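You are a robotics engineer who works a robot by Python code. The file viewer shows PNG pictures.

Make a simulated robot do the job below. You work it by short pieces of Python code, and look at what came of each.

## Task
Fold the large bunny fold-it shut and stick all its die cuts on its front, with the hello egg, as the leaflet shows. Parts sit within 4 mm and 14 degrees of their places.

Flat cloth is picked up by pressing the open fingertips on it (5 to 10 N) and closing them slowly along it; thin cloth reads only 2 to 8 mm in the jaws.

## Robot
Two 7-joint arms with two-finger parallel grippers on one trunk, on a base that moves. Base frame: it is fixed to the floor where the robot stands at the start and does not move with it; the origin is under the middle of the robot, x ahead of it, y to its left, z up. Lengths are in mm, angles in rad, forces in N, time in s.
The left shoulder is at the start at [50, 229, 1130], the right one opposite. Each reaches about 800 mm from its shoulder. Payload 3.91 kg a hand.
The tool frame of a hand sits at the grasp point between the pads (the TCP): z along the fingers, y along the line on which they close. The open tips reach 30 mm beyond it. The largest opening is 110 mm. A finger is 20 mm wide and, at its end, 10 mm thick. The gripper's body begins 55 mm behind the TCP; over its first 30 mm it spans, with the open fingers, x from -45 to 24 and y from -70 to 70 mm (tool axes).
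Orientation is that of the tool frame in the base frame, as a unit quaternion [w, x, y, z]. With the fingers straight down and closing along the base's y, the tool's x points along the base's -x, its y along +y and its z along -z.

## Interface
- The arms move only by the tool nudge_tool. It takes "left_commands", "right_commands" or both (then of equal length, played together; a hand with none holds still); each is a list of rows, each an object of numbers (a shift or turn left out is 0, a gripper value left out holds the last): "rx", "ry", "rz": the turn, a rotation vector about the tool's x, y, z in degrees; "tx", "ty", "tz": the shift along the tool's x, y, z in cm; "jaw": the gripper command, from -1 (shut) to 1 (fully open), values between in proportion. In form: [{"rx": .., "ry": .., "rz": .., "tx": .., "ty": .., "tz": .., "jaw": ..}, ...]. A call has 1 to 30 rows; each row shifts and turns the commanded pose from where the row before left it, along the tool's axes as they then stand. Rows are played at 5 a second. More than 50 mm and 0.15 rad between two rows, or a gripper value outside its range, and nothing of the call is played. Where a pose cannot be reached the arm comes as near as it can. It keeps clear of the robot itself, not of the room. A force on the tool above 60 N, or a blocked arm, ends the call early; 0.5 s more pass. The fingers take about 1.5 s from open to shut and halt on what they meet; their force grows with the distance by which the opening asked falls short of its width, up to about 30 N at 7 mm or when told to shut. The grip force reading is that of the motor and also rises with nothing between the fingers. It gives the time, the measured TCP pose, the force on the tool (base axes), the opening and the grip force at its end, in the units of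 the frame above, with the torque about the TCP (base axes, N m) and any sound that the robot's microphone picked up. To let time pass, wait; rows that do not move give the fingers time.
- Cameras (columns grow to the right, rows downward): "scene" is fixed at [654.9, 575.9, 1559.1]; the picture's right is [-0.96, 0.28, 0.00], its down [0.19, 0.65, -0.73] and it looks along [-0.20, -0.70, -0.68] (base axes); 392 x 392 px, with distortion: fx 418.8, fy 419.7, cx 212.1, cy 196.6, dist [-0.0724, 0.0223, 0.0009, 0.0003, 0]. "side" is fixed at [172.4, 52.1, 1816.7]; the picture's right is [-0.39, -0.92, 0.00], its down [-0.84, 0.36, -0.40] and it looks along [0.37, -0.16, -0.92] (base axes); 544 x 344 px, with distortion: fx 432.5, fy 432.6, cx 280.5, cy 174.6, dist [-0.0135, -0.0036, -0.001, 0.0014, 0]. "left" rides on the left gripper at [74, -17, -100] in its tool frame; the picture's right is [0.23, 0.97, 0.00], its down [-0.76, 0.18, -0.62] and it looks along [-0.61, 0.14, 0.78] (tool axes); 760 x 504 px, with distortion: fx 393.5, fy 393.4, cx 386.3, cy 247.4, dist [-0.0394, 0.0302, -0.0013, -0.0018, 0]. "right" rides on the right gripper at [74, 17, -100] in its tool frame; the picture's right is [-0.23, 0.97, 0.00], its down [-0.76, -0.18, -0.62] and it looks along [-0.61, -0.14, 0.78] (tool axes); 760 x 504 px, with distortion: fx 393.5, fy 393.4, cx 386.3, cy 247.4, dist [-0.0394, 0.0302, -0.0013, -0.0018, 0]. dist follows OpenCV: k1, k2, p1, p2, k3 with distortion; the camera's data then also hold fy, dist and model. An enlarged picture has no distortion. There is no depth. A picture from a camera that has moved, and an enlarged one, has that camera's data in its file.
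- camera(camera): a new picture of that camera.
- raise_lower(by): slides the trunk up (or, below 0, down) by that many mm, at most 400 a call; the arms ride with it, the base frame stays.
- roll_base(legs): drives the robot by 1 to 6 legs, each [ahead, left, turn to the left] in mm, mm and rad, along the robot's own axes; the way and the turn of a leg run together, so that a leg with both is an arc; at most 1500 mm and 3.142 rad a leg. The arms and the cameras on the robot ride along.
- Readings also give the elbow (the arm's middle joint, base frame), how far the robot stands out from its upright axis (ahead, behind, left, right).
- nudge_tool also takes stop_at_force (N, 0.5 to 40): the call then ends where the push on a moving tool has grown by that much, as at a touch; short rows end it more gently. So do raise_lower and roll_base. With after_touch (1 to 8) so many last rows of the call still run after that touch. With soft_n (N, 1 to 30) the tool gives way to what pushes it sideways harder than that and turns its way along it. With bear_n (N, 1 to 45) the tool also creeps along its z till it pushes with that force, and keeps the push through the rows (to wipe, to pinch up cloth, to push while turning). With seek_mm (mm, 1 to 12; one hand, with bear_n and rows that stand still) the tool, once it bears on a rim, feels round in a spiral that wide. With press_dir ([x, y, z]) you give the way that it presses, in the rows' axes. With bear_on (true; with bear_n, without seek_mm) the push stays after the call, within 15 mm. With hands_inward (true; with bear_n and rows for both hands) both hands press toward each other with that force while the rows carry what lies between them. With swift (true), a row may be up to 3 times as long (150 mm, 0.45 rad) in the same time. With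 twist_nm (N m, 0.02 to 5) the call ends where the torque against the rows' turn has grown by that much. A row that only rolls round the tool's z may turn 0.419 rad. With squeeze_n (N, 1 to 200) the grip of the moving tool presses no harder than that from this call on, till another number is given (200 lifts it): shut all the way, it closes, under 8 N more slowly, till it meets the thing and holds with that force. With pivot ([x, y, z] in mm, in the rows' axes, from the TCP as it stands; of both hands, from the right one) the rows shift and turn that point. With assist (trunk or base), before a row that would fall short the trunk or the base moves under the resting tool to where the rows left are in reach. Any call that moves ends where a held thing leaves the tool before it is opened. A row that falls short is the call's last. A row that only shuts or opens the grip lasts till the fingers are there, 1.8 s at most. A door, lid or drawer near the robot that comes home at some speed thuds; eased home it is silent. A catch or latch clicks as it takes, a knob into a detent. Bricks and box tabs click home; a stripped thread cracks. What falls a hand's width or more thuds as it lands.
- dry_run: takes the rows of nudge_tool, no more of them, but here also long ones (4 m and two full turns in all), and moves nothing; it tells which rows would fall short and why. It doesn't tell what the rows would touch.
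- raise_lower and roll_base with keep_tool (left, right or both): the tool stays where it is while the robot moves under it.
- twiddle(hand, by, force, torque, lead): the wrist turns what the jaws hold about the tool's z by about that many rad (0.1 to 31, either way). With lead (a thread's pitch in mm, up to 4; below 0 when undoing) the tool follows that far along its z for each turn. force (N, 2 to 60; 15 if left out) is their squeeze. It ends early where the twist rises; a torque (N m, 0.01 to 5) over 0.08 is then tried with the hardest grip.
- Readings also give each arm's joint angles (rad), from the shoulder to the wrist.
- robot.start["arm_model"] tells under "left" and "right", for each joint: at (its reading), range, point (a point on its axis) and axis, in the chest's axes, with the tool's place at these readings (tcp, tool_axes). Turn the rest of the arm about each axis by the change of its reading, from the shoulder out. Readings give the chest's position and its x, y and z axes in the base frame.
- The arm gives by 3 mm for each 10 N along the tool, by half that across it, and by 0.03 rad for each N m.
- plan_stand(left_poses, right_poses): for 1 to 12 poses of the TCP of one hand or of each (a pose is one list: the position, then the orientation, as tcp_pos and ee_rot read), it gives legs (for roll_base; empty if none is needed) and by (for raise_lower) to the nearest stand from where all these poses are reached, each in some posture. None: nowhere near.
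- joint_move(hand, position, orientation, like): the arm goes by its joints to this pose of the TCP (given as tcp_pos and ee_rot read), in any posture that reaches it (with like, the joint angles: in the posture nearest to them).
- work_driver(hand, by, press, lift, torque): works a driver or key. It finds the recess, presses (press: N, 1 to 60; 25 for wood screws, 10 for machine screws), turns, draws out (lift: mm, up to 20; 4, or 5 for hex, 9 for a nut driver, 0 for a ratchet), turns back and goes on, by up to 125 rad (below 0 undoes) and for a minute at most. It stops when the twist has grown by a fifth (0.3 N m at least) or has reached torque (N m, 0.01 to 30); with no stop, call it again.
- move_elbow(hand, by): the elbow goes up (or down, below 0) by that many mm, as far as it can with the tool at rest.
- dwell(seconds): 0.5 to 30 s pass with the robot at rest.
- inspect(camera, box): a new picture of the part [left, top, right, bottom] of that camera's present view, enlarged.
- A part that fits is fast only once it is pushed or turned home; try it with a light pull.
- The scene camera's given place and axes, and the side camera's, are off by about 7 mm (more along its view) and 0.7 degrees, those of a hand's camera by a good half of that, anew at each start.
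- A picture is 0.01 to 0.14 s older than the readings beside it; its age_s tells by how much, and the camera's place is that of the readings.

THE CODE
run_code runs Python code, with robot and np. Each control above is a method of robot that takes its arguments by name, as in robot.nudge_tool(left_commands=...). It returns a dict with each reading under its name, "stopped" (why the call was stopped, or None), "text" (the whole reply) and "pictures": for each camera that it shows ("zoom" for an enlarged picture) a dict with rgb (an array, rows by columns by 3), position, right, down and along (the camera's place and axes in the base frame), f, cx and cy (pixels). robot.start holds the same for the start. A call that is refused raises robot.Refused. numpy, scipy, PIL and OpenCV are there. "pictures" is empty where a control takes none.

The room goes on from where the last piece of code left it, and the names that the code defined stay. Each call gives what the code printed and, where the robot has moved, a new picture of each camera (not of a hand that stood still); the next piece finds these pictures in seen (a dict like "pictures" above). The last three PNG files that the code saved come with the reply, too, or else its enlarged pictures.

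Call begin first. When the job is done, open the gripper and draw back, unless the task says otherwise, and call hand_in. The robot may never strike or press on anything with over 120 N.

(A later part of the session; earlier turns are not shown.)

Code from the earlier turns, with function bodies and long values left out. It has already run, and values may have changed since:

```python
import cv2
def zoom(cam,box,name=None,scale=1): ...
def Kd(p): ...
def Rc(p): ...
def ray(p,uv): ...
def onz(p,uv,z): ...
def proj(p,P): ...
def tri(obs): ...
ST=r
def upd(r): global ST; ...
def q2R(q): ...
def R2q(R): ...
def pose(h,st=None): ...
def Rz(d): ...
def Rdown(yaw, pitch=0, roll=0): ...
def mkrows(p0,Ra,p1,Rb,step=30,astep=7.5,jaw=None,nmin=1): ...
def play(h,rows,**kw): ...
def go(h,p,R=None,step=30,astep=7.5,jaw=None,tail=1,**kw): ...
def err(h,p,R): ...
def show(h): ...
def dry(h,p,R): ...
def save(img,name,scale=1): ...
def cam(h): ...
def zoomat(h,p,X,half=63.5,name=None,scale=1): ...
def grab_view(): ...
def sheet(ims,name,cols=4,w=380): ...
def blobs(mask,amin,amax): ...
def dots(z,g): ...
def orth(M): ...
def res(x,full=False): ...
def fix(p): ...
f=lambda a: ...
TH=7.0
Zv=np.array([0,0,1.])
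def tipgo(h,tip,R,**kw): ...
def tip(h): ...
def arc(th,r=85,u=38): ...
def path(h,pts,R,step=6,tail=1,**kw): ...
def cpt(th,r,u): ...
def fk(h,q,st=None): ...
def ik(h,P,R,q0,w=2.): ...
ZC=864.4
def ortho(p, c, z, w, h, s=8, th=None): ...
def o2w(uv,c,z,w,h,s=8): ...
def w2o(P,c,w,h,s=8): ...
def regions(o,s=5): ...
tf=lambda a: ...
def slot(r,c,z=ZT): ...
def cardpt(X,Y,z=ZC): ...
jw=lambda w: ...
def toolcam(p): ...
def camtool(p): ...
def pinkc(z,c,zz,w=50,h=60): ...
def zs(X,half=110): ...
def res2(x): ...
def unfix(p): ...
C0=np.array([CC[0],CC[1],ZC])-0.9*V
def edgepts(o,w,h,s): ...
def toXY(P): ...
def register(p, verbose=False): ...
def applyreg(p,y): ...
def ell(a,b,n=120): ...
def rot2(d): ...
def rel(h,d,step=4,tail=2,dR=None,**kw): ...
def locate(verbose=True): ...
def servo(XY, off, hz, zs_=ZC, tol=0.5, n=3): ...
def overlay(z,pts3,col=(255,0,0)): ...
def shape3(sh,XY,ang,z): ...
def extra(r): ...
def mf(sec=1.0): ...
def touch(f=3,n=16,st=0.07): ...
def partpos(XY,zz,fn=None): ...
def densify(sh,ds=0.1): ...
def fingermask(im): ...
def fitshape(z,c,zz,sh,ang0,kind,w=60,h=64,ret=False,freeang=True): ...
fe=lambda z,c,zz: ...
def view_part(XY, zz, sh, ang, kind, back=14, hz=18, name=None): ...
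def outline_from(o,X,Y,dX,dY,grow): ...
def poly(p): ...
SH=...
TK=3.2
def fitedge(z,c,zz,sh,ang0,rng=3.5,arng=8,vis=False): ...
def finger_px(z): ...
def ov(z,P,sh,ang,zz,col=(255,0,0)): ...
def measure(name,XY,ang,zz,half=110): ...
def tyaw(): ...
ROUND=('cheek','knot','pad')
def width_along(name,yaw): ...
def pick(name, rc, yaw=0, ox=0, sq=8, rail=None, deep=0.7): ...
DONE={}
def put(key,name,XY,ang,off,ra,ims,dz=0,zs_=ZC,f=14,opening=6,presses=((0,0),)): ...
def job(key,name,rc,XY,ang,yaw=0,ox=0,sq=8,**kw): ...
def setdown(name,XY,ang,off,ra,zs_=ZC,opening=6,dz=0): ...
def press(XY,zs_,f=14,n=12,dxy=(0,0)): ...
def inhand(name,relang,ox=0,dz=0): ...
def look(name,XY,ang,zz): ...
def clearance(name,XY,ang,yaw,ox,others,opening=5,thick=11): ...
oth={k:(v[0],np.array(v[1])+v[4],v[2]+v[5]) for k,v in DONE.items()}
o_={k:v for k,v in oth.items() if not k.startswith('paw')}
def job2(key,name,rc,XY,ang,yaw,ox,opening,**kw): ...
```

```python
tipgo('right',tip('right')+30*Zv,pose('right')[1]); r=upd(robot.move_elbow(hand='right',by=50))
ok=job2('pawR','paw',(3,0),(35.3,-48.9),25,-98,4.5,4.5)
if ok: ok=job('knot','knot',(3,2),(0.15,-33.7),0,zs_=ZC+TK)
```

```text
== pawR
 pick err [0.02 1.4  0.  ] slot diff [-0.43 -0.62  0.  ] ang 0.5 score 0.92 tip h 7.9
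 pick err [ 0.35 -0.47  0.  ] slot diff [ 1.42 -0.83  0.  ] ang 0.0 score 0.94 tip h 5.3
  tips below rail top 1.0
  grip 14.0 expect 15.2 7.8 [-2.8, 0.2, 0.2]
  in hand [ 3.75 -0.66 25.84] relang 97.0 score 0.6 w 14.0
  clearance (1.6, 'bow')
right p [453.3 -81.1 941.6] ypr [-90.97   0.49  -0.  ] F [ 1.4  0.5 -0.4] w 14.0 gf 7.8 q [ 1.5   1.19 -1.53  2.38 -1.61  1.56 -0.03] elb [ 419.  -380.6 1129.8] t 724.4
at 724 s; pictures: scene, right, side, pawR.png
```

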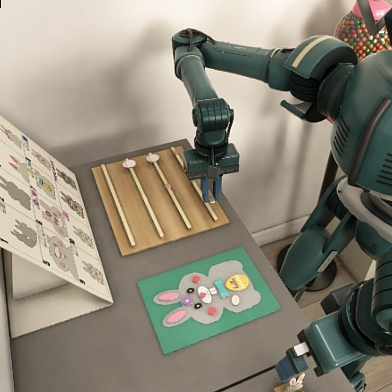

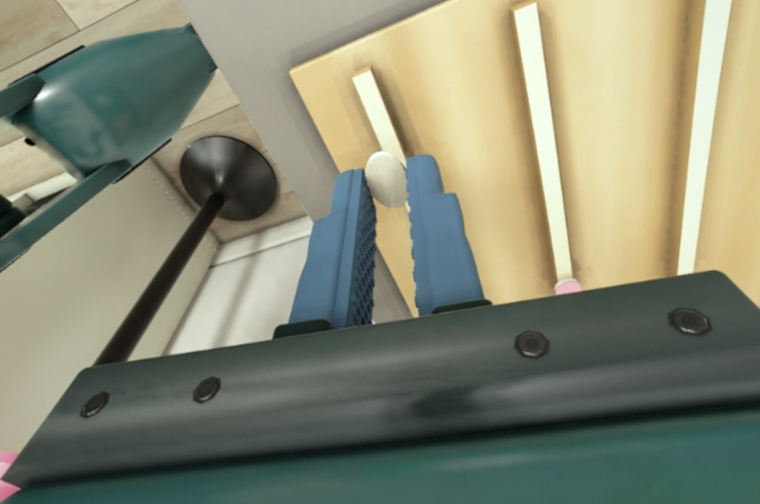

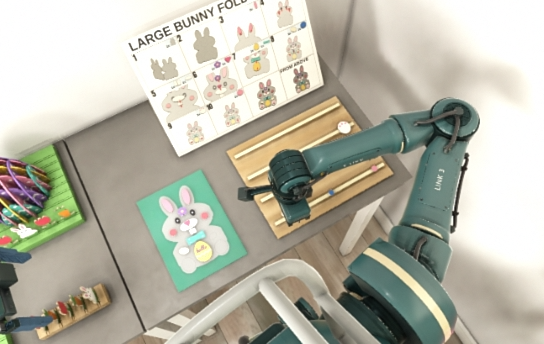

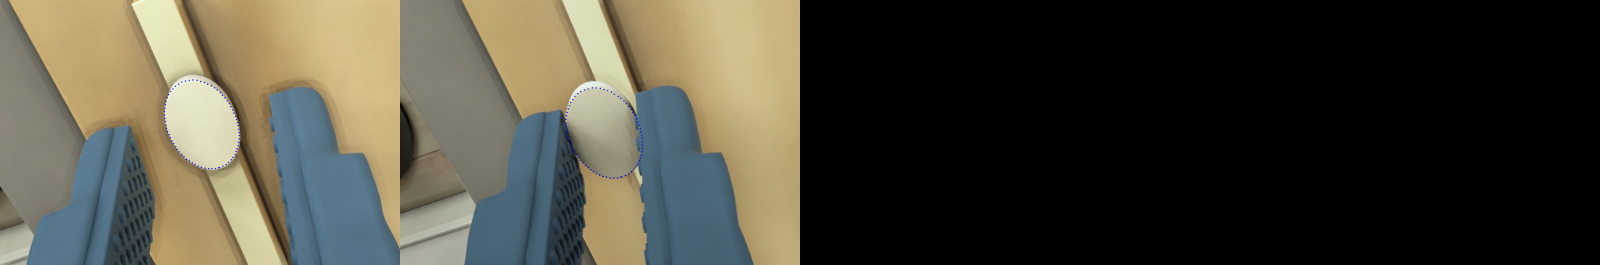

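```python
off,ra,dz=LAST; oth={k:(v[0],np.array(v[1])+v[4],v[2]+v[5]) for k,v in DONE.items()}
print(clearance('paw',(35.7,-48.9),22,-ra,off[0],oth,4.5))
ims=[]; ok=put('pawR','paw',(35.7,-48.9),22,off,ra,ims,dz,opening=4.5); sheet(ims,'a.png',3,450)
if ok: ok=job('knot','knot',(3,2),(0.15,-33.7),0,zs_=ZC+TK)
```

```text
(2.9, 'bow')
  in hand [ 3.82 -0.5  25.85] relang 98.0 score 0.6 w 14.0
 servo err XY [ 0.18 -0.34] h 7.6 reg [ 0.65 -0.87  1.29 -0.06]
 servo err XY [-0.49  0.23] h 4.0 reg [ 0.51 -0.4  -0.28 -0.11]
  touch h 0.1 -0.1 err [ 0.26 -0.39]
  paw off [ 0.06 -0.56] ang 1.5 score 0.99
 servo err XY [2.72 2.29] h 8.9 reg [-0.75  0.03 -0.12 -0.2 ]
 servo err XY [ 1.04 -0.91] h 3.8 reg [-0.96 -0.01 -0.27 -0.13]
  press [-1.35, -2.15, 12.92] [-1.9, -2.6, 14.6] h 0.2 []
  paw off [ 0.06 -0.56] ang 0.5 score 1.0
== knot
 pick err [-1.78  0.2   0.01] slot diff [ 0.54 -0.32  0.  ] ang 0.0 score 1.0 tip h 7.8
 pick err [ 0.66 -0.06 -0.  ] slot diff [ 0.27 -0.6   0.  ] ang 0.0 score 1.0 tip h 6.1
  rail at 876.7
  grip 10.8 expect 12.0 11.9 [0.1, -0.2, 0.0]
  in hand [ 1.88 -0.27 26.81] relang 0.0 score 0.34 w 10.8
  in hand [ 2.2 -0.2 26.8] relang 0.0 score 0.39 w 10.8
 servo err XY [0.94 0.29] h 6.9 reg [-0.19  0.74 -0.52 -0.11]
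 servo err XY [-0.59 -0.84] h 3.0 reg [-0.68  0.09  0.11 -0.08]
 servo err XY [0.29 0.46] h 2.8 reg [-0.56 -0.09  0.02 -0.11]
  touch h -0.2 0.3 err [0.49 0.56]
  knot off [0.62 2.31] ang 0.0 score 1.0
OFF PLACE, not pressed
right p [494.7 127.4 910.9] ypr [6.42 0.44 0.25] F [ 0.2 -0.2  0.2] w 16.4 gf 0.2 q [ 1.46  0.44 -1.53  1.79 -1.66  1.59 -1.57] elb [ 510.1 -172.  1095. ] t 766.3
at 766 s; pictures: scene, right, side, a.png, knot.png
```

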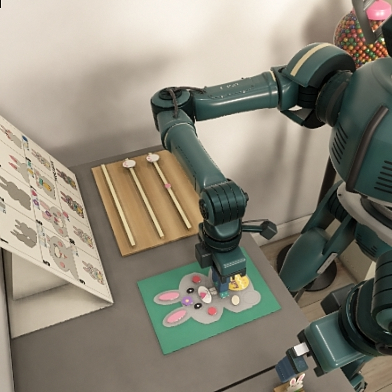

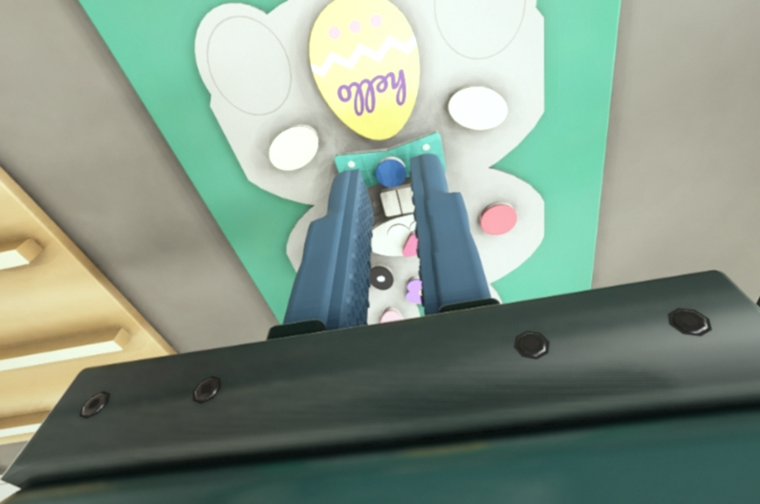

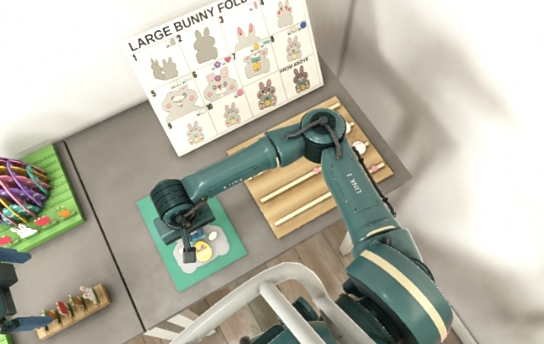

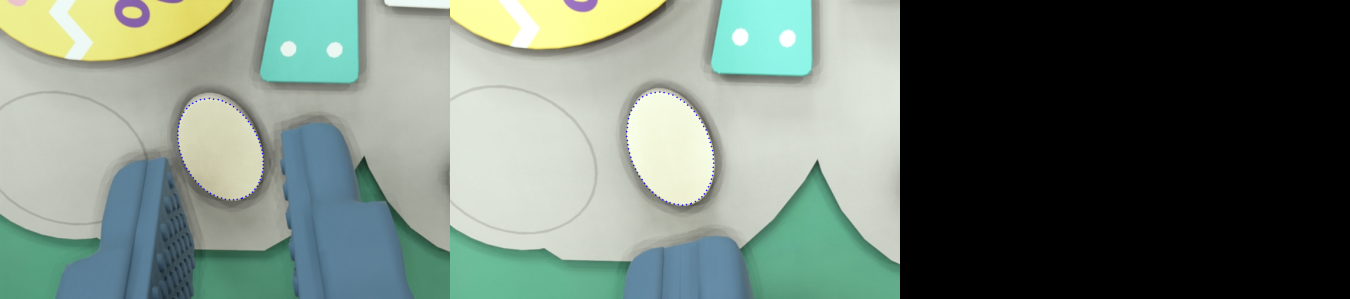

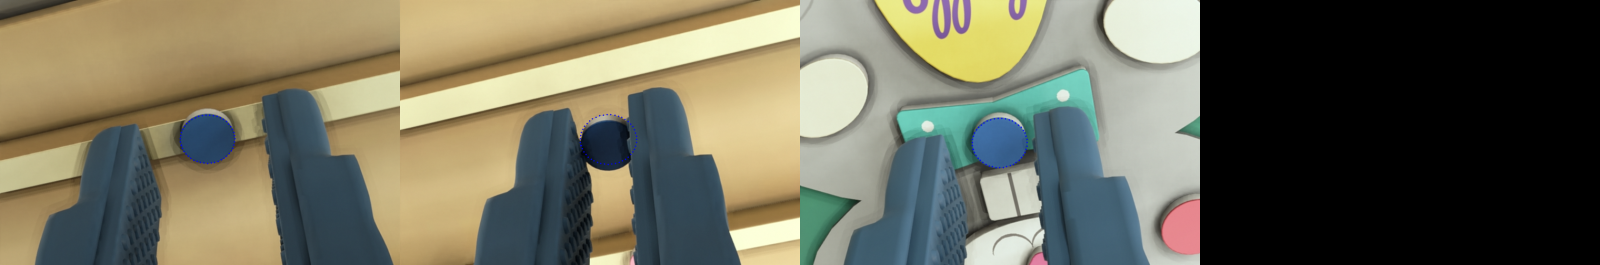

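```python
XYk=np.array((0.15,-33.7)); zs2=ZC+TK
play('right',[{'jaw':jw(21)}])
d,a,im,z=measure('knot',XYk,0,zs2+TK)
servo(XYk+d,(0,-0.55,30),3.0,zs2,tol=0.7,n=3); touch(1.5)
tp,Rt,q,y=locate(False); off=Rt.T@(cardpt(*(XYk+d),zs2+TK)-tp); print('off',off,tp[2]-30-zs2); off[1]=-0.55
play('right',[{'jaw':-1}]+[{'tz':0.}]*3,squeeze_n=8); print(ST['right_width']); play('right',[{'tz':-0.15}]*3+[{'tz':0.}])
bias=np.zeros(2)
for k in range(3):
    servo(XYk-bias,off,3.0,zs2,tol=0.6,n=3); touch(1.5); tp,Rt,q,y=locate(False); e=toXY(tp+Rt@off)-XYk; print('touch err',e)
    if np.linalg.norm(e)<1.0 or k==2: break
    bias=bias+0.5*e; play('right',[{'tz':-0.2}]*2+[{'tz':0.}])
play('right',[{'jaw':jw(17)}]+[{'tz':0.}]); play('right',[{'tz':-0.15}]*3+[{'tz':-0.4}]*2+[{'tz':0.}])
d,a,im,z=measure('knot',XYk,0,zs2+TK); ims=[im]
if np.linalg.norm(d)<1.6:
    press(XYk,zs2+TK,15); d,a,im,z=look('knot',XYk,0,zs2+TK); ims.append(im); DONE['knot']=('knot',tuple(XYk),0,zs2,d,a)
sheet(ims,'a.png',2,600)
```

```text
knot off [0.63 2.31] ang 0.0 score 1.0
 servo err XY [ 0.5  -0.21] h 13.6 reg [-1.22 -0.02  0.35 -0.07]
 servo err XY [0.71 0.78] h 3.4 reg [-0.24  0.3  -0.06 -0.11]
 servo err XY [ 0.36 -0.36] h 1.8 reg [ 0.43  1.5   0.63 -0.11]
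off [-0.08 -0.98 27.11] 0.31788015157019345
11.5
 servo err XY [0.   1.55] h 5.6 reg [ 0.61 -1.16  0.15 -0.03]
 servo err XY [0.23 0.26] h 2.7 reg [-0.62  1.36  0.6  -0.12]
touch err [0.78 1.28]
 servo err XY [0.94 0.98] h 2.1 reg [-0.14  0.7   0.42 -0.07]
 servo err XY [-0.49  0.3 ] h 3.7 reg [-0.24 -0.26 -0.07  0.03]
touch err [-0.14 -0.71]
  knot off [-0.06 -0.63] ang 0.0 score 0.99
 servo err XY [-1.32 -0.22] h 9.3 reg [-0.1   0.92 -0.13 -0.22]
 servo err XY [0.39 0.12] h 3.1 reg [-0.13  0.45  0.74 -0.04]
  press [-1.0, -2.6, 14.22] [-1.3, -2.8, 14.3] h 0.9 []
  knot off [ 0.44 -1.12] ang 0.0 score 0.99
at 790 s; pictures: scene, right, side, a.png
```

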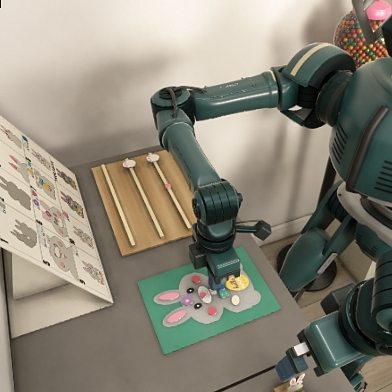

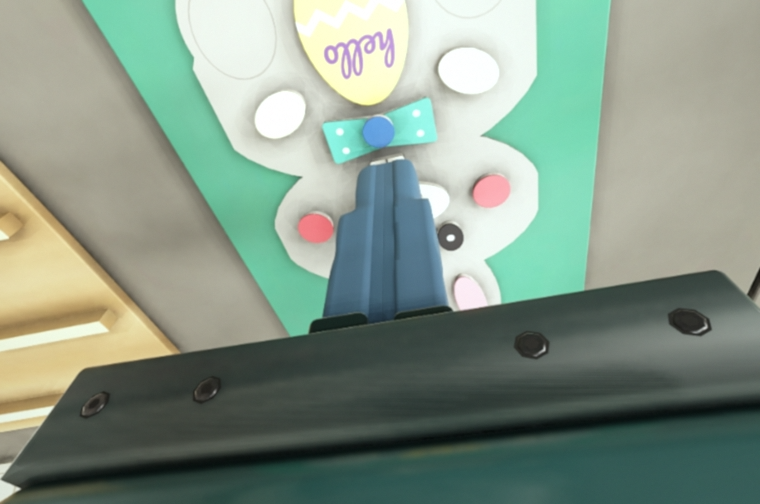

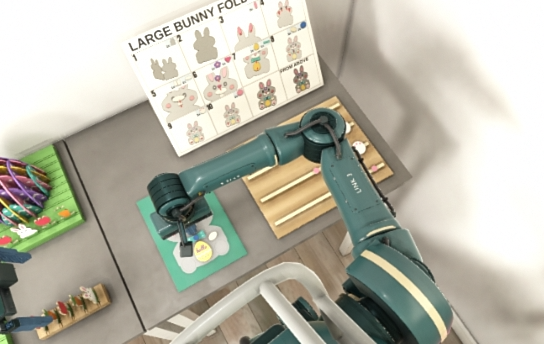

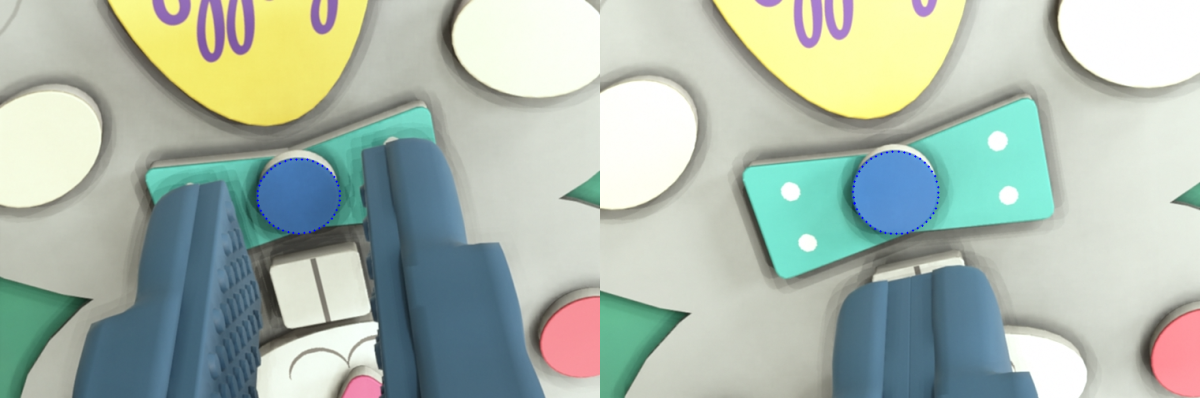

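```python
ok=job2('footL','foot',(1,4),(-40.15,-80.05),12.7,-60,0,5,f=17)
if ok: ok=job2('footR','foot',(2,4),(40.15,-80.05),-12.7,-120,0.5,5,f=17)
```

```text
== footL
 pick err [-0.12 -0.08 -0.  ] slot diff [ 1.26 -0.04  0.  ] ang -2.0 score 0.91 tip h 8.1
  tips below rail top -0.2
  tips below rail top 1.7
  grip 32.1 expect 33.0 7.9 [0.1, -0.2, 0.9]
  in hand [-0.24 -0.55 25.11] relang 56.0 score 0.8 w 32.1
  clearance (4.8, 'egg')
  in hand [-0.02 -0.57 25.11] relang 56.3 score 0.78 w 32.1
 servo err XY [-0.47 -1.  ] h 8.0 reg [-0.32 -0.5   1.24 -0.15]
 servo err XY [-0.08 -0.09] h 3.8 reg [ 0.8  -0.37  0.49  0.  ]
  touch h -0.3 0.4 err [-0.93  0.29]
  foot off [-1.   0.5] ang -1.5 score 0.97
 servo err XY [-0.33  1.12] h 10.2 reg [-0.78  0.13 -0.11 -0.13]
 servo err XY [-1.78 -0.47] h 2.9 reg [-0.27  1.53  0.09 -0.15]
  press [0.93, -3.2, 16.08] [0.1, -3.6, 17.5] h -0.3 []
  foot off [-1.19  0.44] ang -1.0 score 1.0
right p [464.  144.7 909.6] ypr [-39.26   0.25   0.03] F [ 0.3 -0.7 -0.2] w 0.0 gf 16.1 q [ 1.48  0.38 -1.54  1.84 -1.66  1.58 -0.67] elb [ 510.  -153.5 1096.6] t 824.7
== footR
 pick err [ 0.72 -0.59  0.  ] slot diff [ 0.35 -0.77  0.  ] ang 2.0 score 0.99 tip h 6.2
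 pick err [-0.65 -0.47 -0.  ] slot diff [ 0.31 -1.53  0.  ] ang 2.0 score 0.98 tip h 6.9
 pick err [-0.73  0.6  -0.  ] slot diff [ 0.47 -0.82  0.  ] ang 2.0 score 0.96 tip h 6.2
 pick err [ 0.48 -0.5   0.  ] slot diff [ 0.68 -0.48  0.  ] ang 2.0 score 0.98 tip h 5.8
  tips below rail top 0.2
  grip 32.0 expect 33.0 7.1 [-0.1, -0.4, -0.3]
  in hand [ 0.4  -0.64 26.63] relang 126.5 score 0.76 w 32.0
  clearance (2.8, 'egg')
  in hand [ 0.71 -0.68 26.63] relang 125.5 score 0.85 w 32.0
 servo err XY [ 2.4  -1.71] h 6.6 reg [-0.27 -0.69 -0.38  0.15]
 servo err XY [-0.19  0.49] h 4.2 reg [ 1.6  -1.65 -0.53  0.13]
  touch h 0.4 -0.6 err [0.72 0.21]
  foot off [0.31 0.37] ang -6.0 score 0.99
 servo err XY [1.18 0.52] h 8.1 reg [-0.13 -1.66 -1.12 -0.06]
 servo err XY [-0.34 -0.43] h 2.6 reg [-0.1  -0.82 -0.79 -0.04]
  press [-0.28, -1.6, 15.98] [0.0, 0.2, 17.4] h -0.1 []
  foot off [0.12 0.56] ang -9.0 score 1.0
right p [431.1  61.7 912.3] ypr [-132.1    0.     0. ] F [0.  0.1 0. ] w 0.0 gf 15.6 q [ 1.39  0.62 -1.47  2.17 -1.69  1.65  1.03] elb [ 501.1 -230.1 1081.9] t 860.4
at 860 s; pictures: scene, right, side, footL.png, footR.png
```

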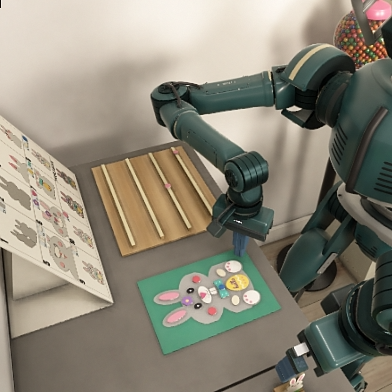

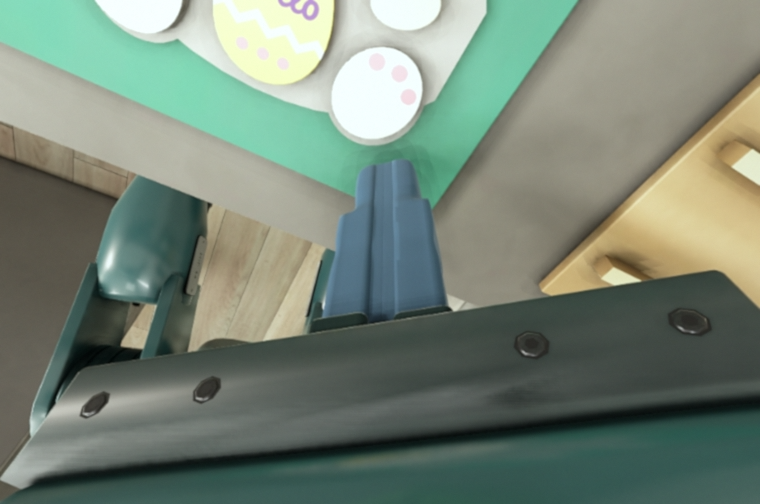

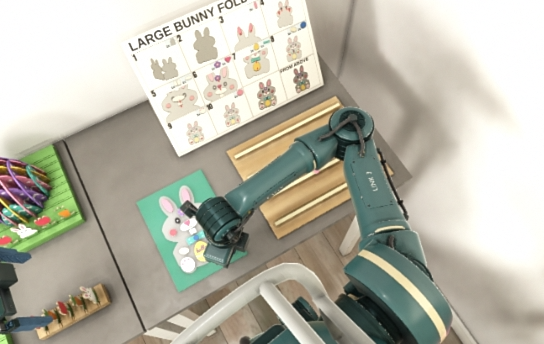

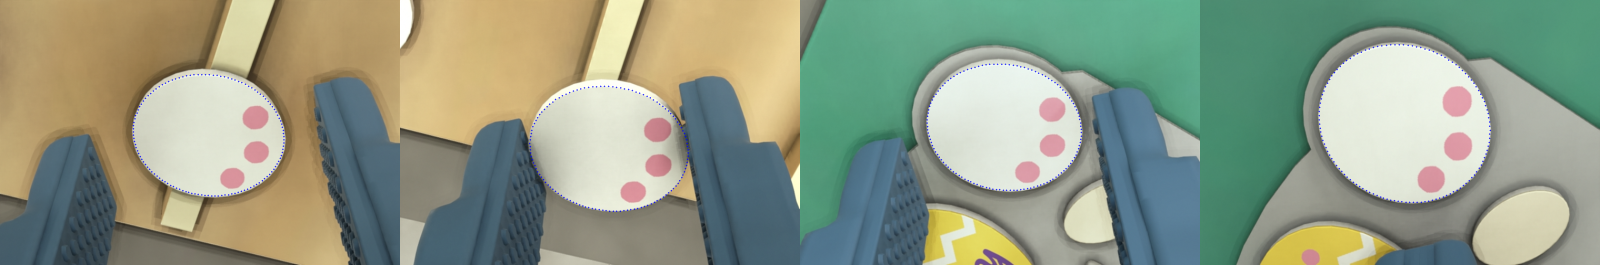

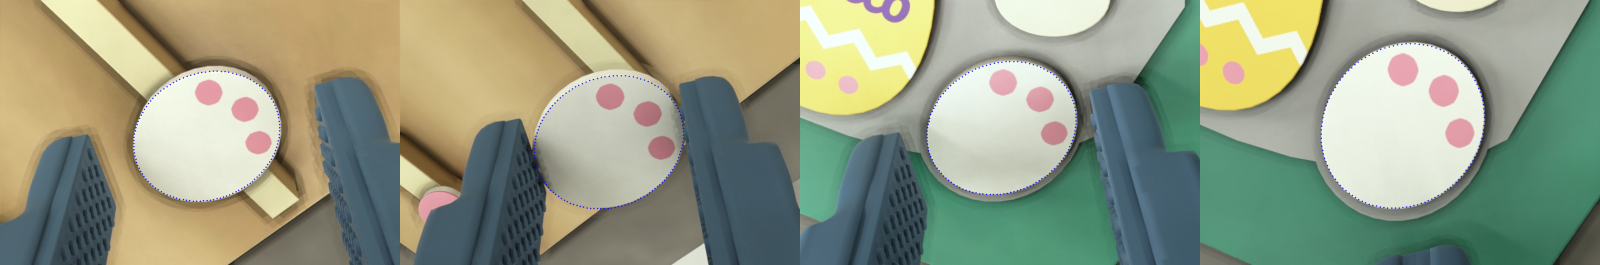

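```python
def toes(XY):
    tp,Rt,q,y=locate(False); z=applyreg(fix(zoomat('right',q,cardpt(*XY,ZC+TK),80)),y)
    o=ortho(z,cardpt(*XY),ZC+TK,40,44,10); im=cv2.GaussianBlur(o,(0,0),1).astype(int); m=(im[...,0]-im[...,1]>22)&(im[...,2]>im[...,1]-8)
    d=blobs(m,900,3500); P=np.c_[(d[:,0]+.5)/10-20,22-(d[:,1]+.5)/10]; P=P[np.argsort(P[:,0])]
    a=np.degrees(np.arctan2(P[-1,1]-P[0,1],P[-1,0]-P[0,0])); print(P.ravel(),'angle',round(a,1)); return a,o
tipgo('right',tip('right')+25*Zv,pose('right')[1]); tipgo('right',cardpt(0,-45,915),Rdown(TH),tail=2)
aL,oL=toes((-40.15,-80.05)); aR,oR=toes((40.15,-80.05)); sheet([oL,oR],'a.png',2,400)
```

```text
[-11.24   6.66  -4.03  11.38   4.49  10.19] angle 12.6
[-4.91 11.45  3.69 11.68 10.33  6.19] angle -19.1
at 865 s; pictures: scene, right, side, a.png
```

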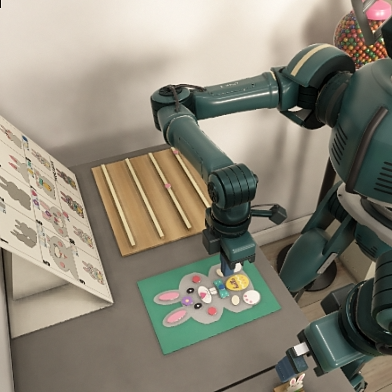

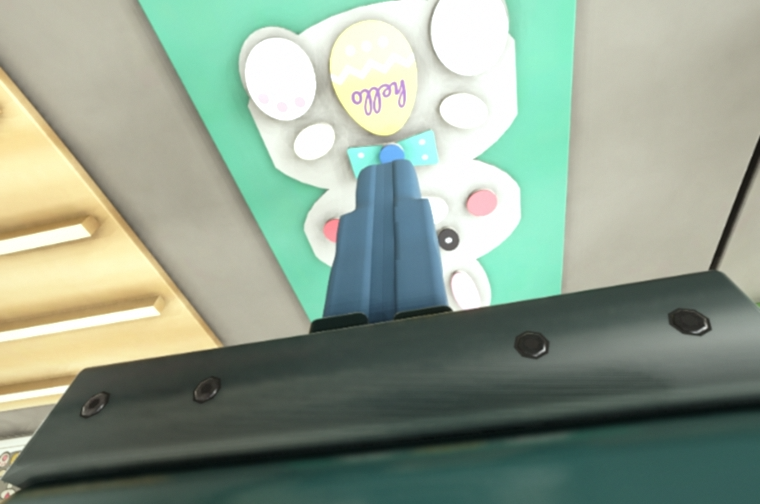

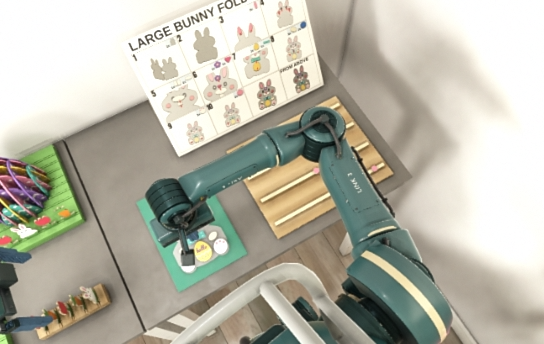

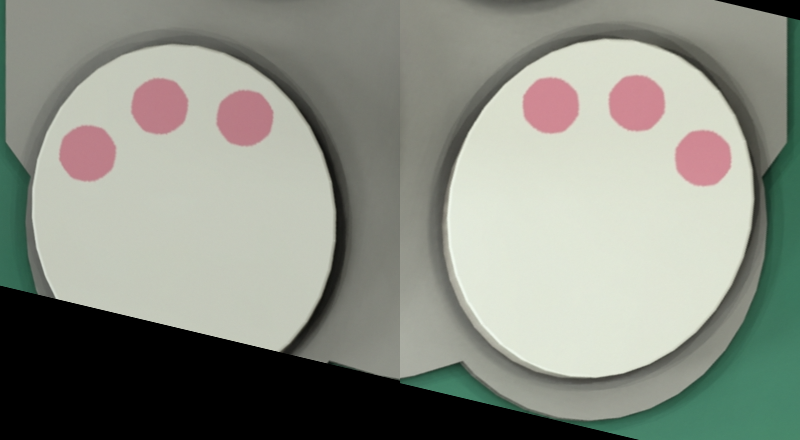

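```python
ok=job('padL','pad',(2,2),(-39.75,-84.6),6,zs_=ZC+TK,f=15)
if ok: ok=job('padR','pad',(3,4),(39.0,-84.5),-8,zs_=ZC+TK,f=15)
```

```text
== padL
 pick err [ 0.09 -0.05 -0.  ] slot diff [0.6  0.19 0.  ] ang 0.0 score 0.95 tip h 7.1
  rail at 875.5
  grip 13.1 expect 14.0 8.5 [0.1, -0.3, 0.6]
  in hand [-0.56 -0.32 26.8 ] relang 0.0 score 0.68 w 13.1
  in hand [-0.62 -0.65 26.8 ] relang 0.0 score 0.65 w 13.1
 servo err XY [0.14 0.19] h 8.4 reg [ 0.62 -0.03  1.35 -0.06]
 servo err XY [-0.21 -0.84] h 2.5 reg [-0.35  0.12 -0.23  0.05]
 servo err XY [-0.73  0.38] h 3.8 reg [-1.39 -0.19 -0.79  0.07]
  touch h 0.0 -0.2 err [-0.62 -0.66]
  pad off [-0.81 -0.56] ang 0.0 score 0.93
 servo err XY [-0.57 -0.19] h 9.3 reg [-0.29  0.37  0.63  0.08]
 servo err XY [0.62 0.14] h 4.4 reg [-0.45  0.59  0.05 -0.07]
  press [-0.65, -1.77, 13.87] [-0.9, -2.1, 15.7] h 0.5 []
  pad off [-0.87 -0.75] ang 0.0 score 0.88
right p [451.1 164.4 916.1] ypr [13.09  0.    0.  ] F [-0.5  0.6 -1. ] w 0.0 gf 16.2 q [ 1.44  0.29 -1.49  1.8  -1.68  1.64 -1.54] elb [ 509.8 -128.3 1090.4] t 896.9
== padR
 pick err [-0.98  1.79 -0.  ] slot diff [0.61 0.14 0.  ] ang 0.0 score 0.98 tip h 7.8
 pick err [ 0.85  0.21 -0.  ] slot diff [-0.5 -0.5  0. ] ang 0.0 score 0.98 tip h 5.2
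 pick err [ 0.36  0.13 -0.  ] slot diff [-0.51 -0.44  0.  ] ang 0.0 score 0.98 tip h 5.3
  rail at 875.7
  grip 13.3 expect 14.0 7.2 [0.4, -1.2, -0.3]
  in hand [ 0.25 -0.33 26.8 ] relang 0.0 score 0.71 w 13.3
  in hand [ 0.23 -0.31 26.8 ] relang 0.0 score 0.67 w 13.3
 servo err XY [0.26 0.05] h 8.4 reg [-0.63 -0.66  0.25 -0.15]
 servo err XY [0.48 0.79] h 2.5 reg [-0.29  0.65 -0.4   0.08]
 servo err XY [-0.78  0.33] h 3.5 reg [-0.05 -0.29 -0.47 -0.12]
  touch h 0.0 0.4 err [ 0.14 -0.33]
  pad off [ 0.38 -0.25] ang 0.0 score 0.93
 servo err XY [ 0.13 -1.11] h 9.4 reg [-0.05  0.4   0.32  0.07]
 servo err XY [-0.45  0.22] h 2.9 reg [-0.7   0.25  0.3  -0.01]
  press [-0.63, -2.47, 14.33] [-0.7, -3.1, 16.0] h 0.6 []
  pad off [0.5  0.13] ang 0.0 score 0.9
right p [462.1  79.1 915.2] ypr [-1.26  0.57 -0.12] F [-0.5  0.3 -0.5] w 0.0 gf 13.9 q [ 1.34  0.56 -1.38  2.02 -1.71  1.71 -1.35] elb [ 498.3 -215.5 1069.2] t 932.1
at 932 s; pictures: scene, right, side, padL.png, padR.png
```

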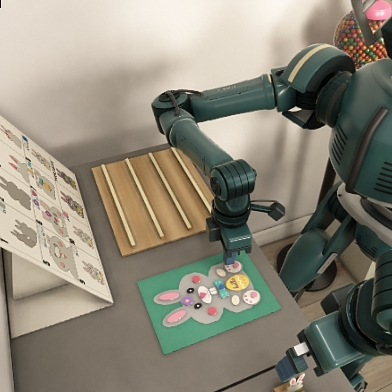

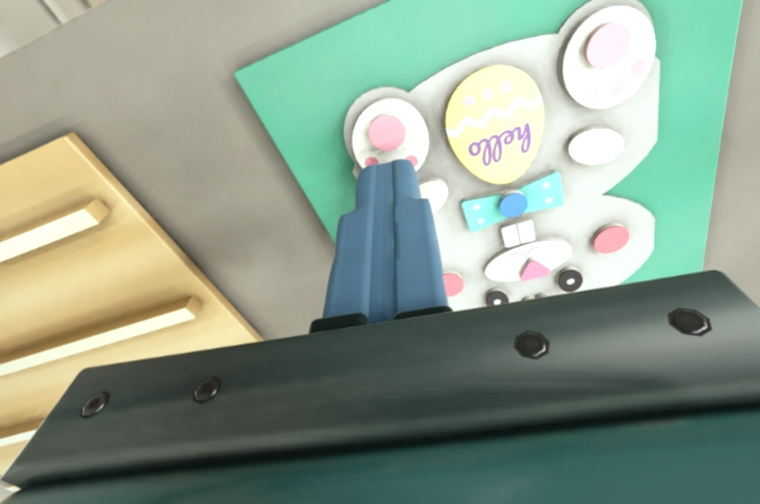

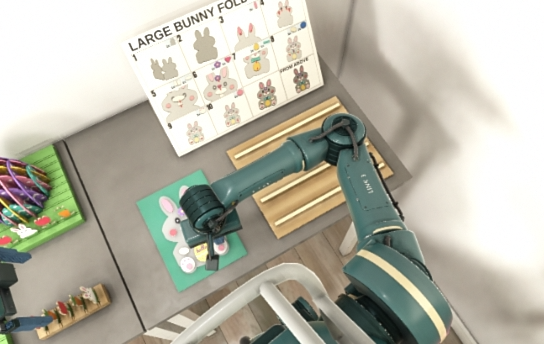

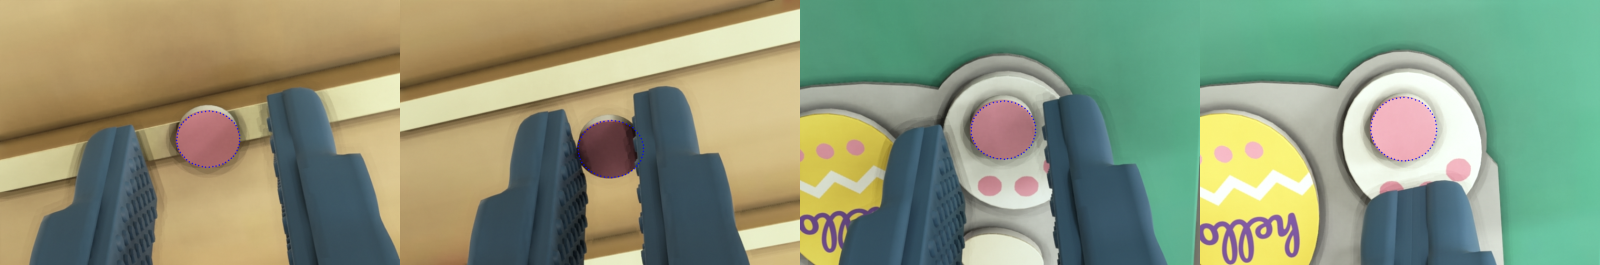

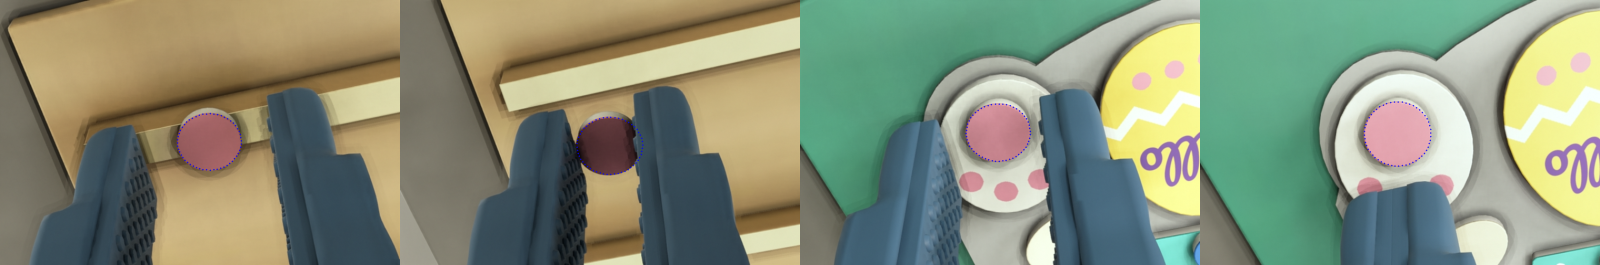

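```python
NOM={'earL':('ear',(-24.1,69.75),10,1),'earR':('ear',(24.1,69.75),-10,1),'eyeL':('eye',(-19.1,24.5),0,1),'eyeR':('eye',(19.1,24.5),0,1),
'cheekL':('cheek',(-40.2,4.4),0,1),'cheekR':('cheek',(40.2,4.4),0,1),'muzzle':('muzzle',(0,2.4),0,1),'teeth':('teeth',(0,-16.2),0,1),
'flower':('flower',(0,39.6),0,1),'nose':('nose',(0,5.7),0,2),'egg':('egg',(0,-69.05),0,1),'bow':('bow',(0,-33.8),0,1),
'pawL':('paw',(-35.15,-48.9),-25,1),'pawR':('paw',(35.15,-48.9),25,1),'knot':('knot',(0,-33.8),0,2),'footL':('foot',(-40.15,-80.05),12.7,1),'footR':('foot',(40.15,-80.05),-12.7,1),
'padL':('pad',(-39.3,-84.85),0,2),'padR':('pad',(39.3,-84.85),0,2)}
def survey():
    CUR={}; os_=[]
    tipgo('right',tip('right')+30*Zv,pose('right')[1],jaw=1)
    for P,sel in (([480,120,970],lambda Y:Y<-10),([565,132,965],lambda Y:Y>=-10)):
        go('right',P,Rdown(TH+10,18),tail=3); q,y=register(fix(cam('right')),True)
        for k,(n,XY,ang,l) in NOM.items():
            if not sel(XY[1]): continue
            zz=ZC+TK*l; z=applyreg(fix(zoomat('right',q,cardpt(*XY,zz),90)),y)
            Pp,a,sc=fitedge(z,cardpt(*XY),zz,SH[n],ang,4,0 if n in ROUND else 14); CUR[k]=(toXY(Pp),a)
            print('%-7s'%k,toXY(Pp)-XY,'dist %.1f'%np.linalg.norm(toXY(Pp)-XY),'ang %.1f'%(a-ang),sc)
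        uv=proj(q,cardpt(0,-52 if P[0]<500 else 42)); z=applyreg(fix(zoom('right',[uv[0]-200,max(0,uv[1]-133),uv[0]+200,max(0,uv[1]-133)+265])),y)
        os_.append(ortho(z,C0,ZC+TK,140,220,5))
    o=os_[1].copy(); o[600:]=os_[0][600:]; save(o,'final.png'); return CUR
CUR=survey()
```

```text
reg [-0.85 -0.66  1.02 -0.07] n 2226 mad 0.14
teeth   [0.81 0.25] dist 0.8 ang -2.0 0.98
egg     [-0.19  0.06] dist 0.2 ang 0.5 1.0
bow     [0.13 0.25] dist 0.3 ang 0.0 0.97
pawL    [-0.87  1.13] dist 1.4 ang -1.5 1.0
pawR    [ 0.13 -0.19] dist 0.2 ang -1.0 1.0
knot    [ 0.37 -1.13] dist 1.2 ang 0.0 0.98
footL   [-1.81  0.37] dist 1.8 ang 0.0 1.0
footR   [-0.13  1.06] dist 1.1 ang -7.0 1.0
padL    [-1.56 -1.  ] dist 1.9 ang 0.0 0.88
padR    [0.06 0.13] dist 0.1 ang 0.0 0.87
reg [-0.09  0.56 -1.01  0.03] n 2448 mad 0.15
earL    [0.12 0.13] dist 0.2 ang 1.0 0.99
earR    [-0.56 -1.44] dist 1.5 ang -0.5 0.99
eyeL    [ 0.31 -0.69] dist 0.8 ang 4.0 1.0
eyeR    [0.31 0.19] dist 0.4 ang 2.0 1.0
cheekL  [ 0.37 -0.94] dist 1.0 ang 0.0 0.99
cheekR  [ 0.31 -0.75] dist 0.8 ang 0.0 0.99
muzzle  [-0.44 -0.06] dist 0.4 ang 1.0 1.0
flower  [-0.25 -0.38] dist 0.5 ang 0.0 0.99
nose    [-2.   -0.44] dist 2.0 ang 1.0 0.99
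at 936 s; pictures: scene, right, side, final.png
```

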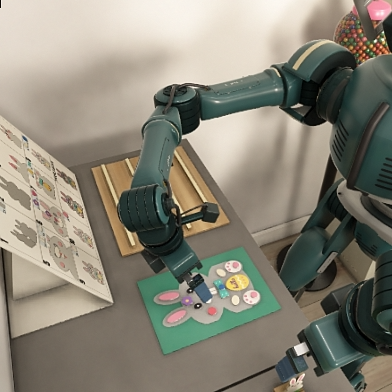

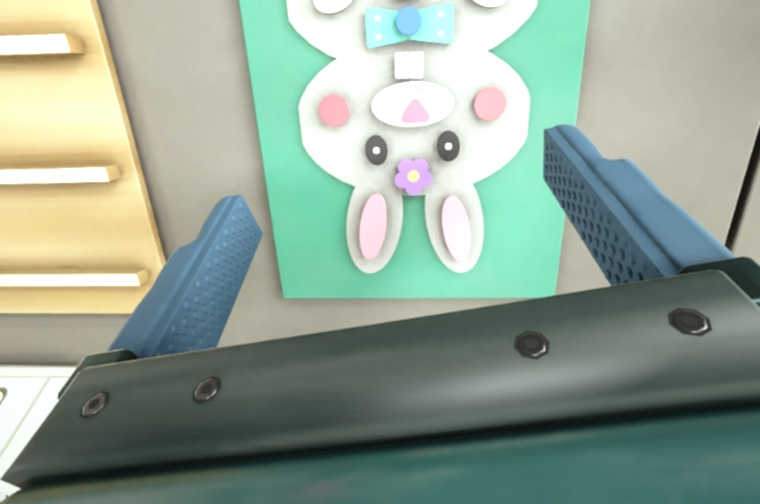

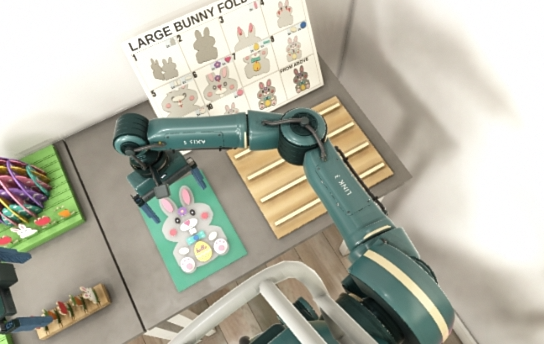

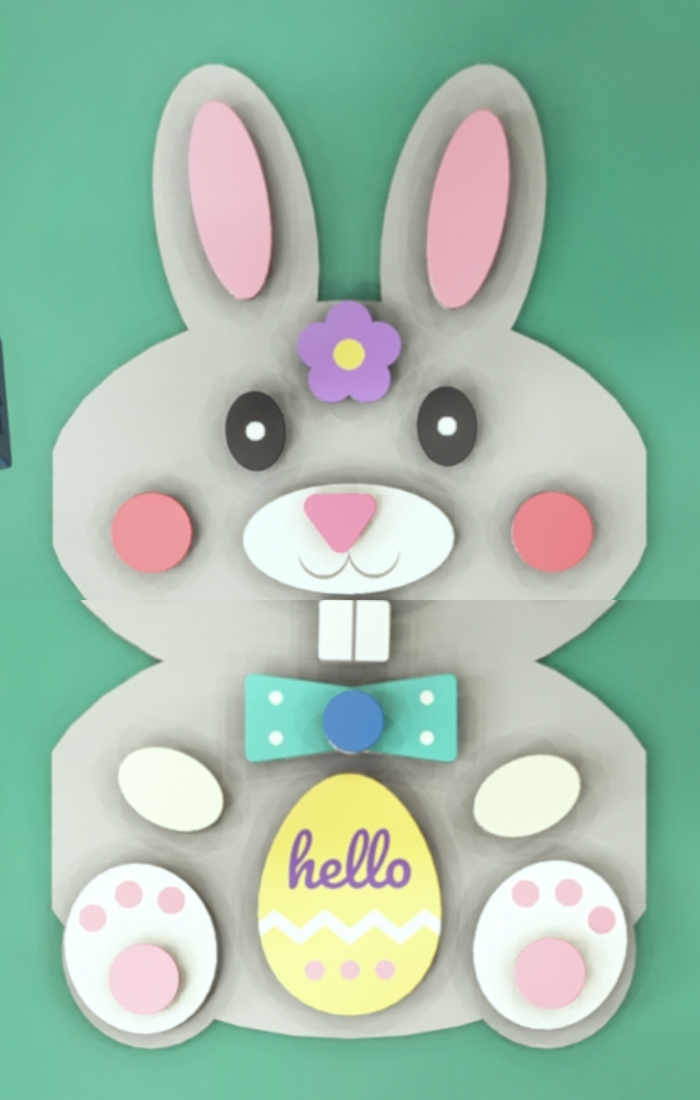

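```python
def pmeas(k):
    n,XY,ang,l=NOM[k]; zz=ZC+TK*l; c,a0=CUR[k]
    z=fix(zoom('right',[270,100,500,253])); z=applyreg(z,REGY[0]); tp,Rt=camtool(z)
    P,a,sc=fitedge(z,cardpt(*c),zz,SH[n],a0,2.0,0); return toXY(P),z
REGY=[None]
def bondtest(k,yaw,side,mode='close',ox=0,fstop=0.75,verbose=False):
    # side=+1: the part is pushed along tool +y ; mode close: inner face pushes; mode open: outer face pushes
    n,XY,ang,l=NOM[k]; c,a0=CUR[k]; zs_=ZC+TK*(l-1); R=Rdown(TH+yaw)
    ey=-np.array([np.cos(np.radians(yaw)),np.sin(np.radians(yaw))]); ex=np.array([np.sin(np.radians(yaw)),-np.cos(np.radians(yaw))])
    s=SH[n]@rot2(a0).T@ey; lo,hi=(s.min(),s.max()); near=lo if side>0 else hi
    if mode=='close': wc=(hi-lo)+4; ctr=c+ey*(near+side*wc/2)-ox*ex; w0=wc+5
    else: ctr=c+ey*(near-side*13.5)-ox*ex; w0=0.3
    tp0=tip('right')
    if tp0[2]<ZC+16: tipgo('right',[tp0[0],tp0[1],ZC+18],pose('right')[1],step=5,tail=0)
    tipgo('right',cardpt(*ctr,ZC+22),R,step=20,jaw=jw(w0),tail=1); play('right',[{'jaw':jw(w0)}],squeeze_n=8); tipgo('right',cardpt(*ctr,ZC+12),R,step=5,tail=2)
    servo_q(ctr,(0,-0.55,30),4.5,zs_,tol=0.7,n=3)
    for i in range(4):
        tp,Rt,q,y=locate(False); h=(tp[2]+pose('right')[0][2])/2-30-zs_
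        if h<1.5: break
        r=rel('right',[0,0,0.9-h],step=1.2,stop_at_force=2.5)
    if h<0.2 or ST['right_force'][2]>1.5: rel('right',[0,0,0.7]); 
    F0=mf(1.2); tp,Rt,q,y=locate(False); h=(tp[2]+pose('right')[0][2])/2-30-zs_; REGY[0]=y
    tc=toXY(tp+Rt@np.array((0,-0.55,30))); p0,z0=pmeas(k); gap=side*((p0+near*ey-tc)@ey)
    ws=np.arange(-2*gap+0.8,-2*gap-3.7,-0.5) if mode=='close' else np.arange(max(3.2,2*(gap-11)-1.5),2*(gap-11)+4.6,0.5)
    print('==',k,'h %.1f'%h,'gap %.1f'%gap,'F0',F0,'lateral',round(float((tc-ctr)@ex),1)); out='no contact'
    for w in ws:
        play('right',[{'jaw':jw(w)}],squeeze_n=3); F=mf(1.5)-F0; fy=-side*(F@Rt[:,1]); wm=ST['right_width']
        if verbose: print('   w %.1f/%.1f'%(w,wm),'F',F,'fy %.2f'%fy)
        play('right',[{'jaw':jw(w0)}]); tp,Rt,q,y=locate(False); REGY[0]=y; p1,z1=pmeas(k); mv=side*((p1-p0)@ey)
        if verbose: print('      moved %.2f'%mv)
        if mv>0.45: out='LOOSE'; break
        if fy>fstop: out='holds'; break
    print('  ->',k,out,'w %.1f'%w,'force %.2f'%fy,'moved %.2f'%mv)
    play('right',[{'tz':-0.2}]*2+[{'tz':-0.5}]*2+[{'tz':0.}]); return out,z1['rgb']
def servo_q(XY,off,hz,zs_=ZC,tol=0.5,n=3):
    for i in range(n):
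        tp,Rt,q,y=locate(False); pt=tp+Rt@np.array(off); d=cardpt(*XY)-pt; d[2]=zs_+hz-(tp[2]-30)
        if np.linalg.norm(d[:2])<tol and abs(d[2])<1.5: break
        rel('right',d)
RES={}
RES['padL'],im=bondtest('padL',0,-1,'close',verbose=True); save(im,'a.png')
```

```text
== padL h 1.1 gap -7.8 F0 [0.13 0.09 0.05] lateral 0.6
   w 16.4/15.5 F [-0.01 -0.27 -0.05] fy -0.27
      moved -0.00
   w 15.9/15.2 F [-0.2   0.33 -0.32] fy 0.35
      moved -0.06
   w 15.4/19.4 F [-0.13  0.08 -0.13] fy 0.10
      moved -0.06
   w 14.9/15.6 F [-0.24 -0.01  0.2 ] fy 0.02
      moved -0.00
   w 14.4/15.1 F [-0.06  0.23 -0.08] fy 0.24
      moved -0.12
   w 13.9/13.9 F [-0.18 -0.11  0.14] fy -0.09
      moved 0.63
  -> padL LOOSE w 13.9 force -0.09 moved 0.63
at 964 s; pictures: scene, right, side, a.png
```

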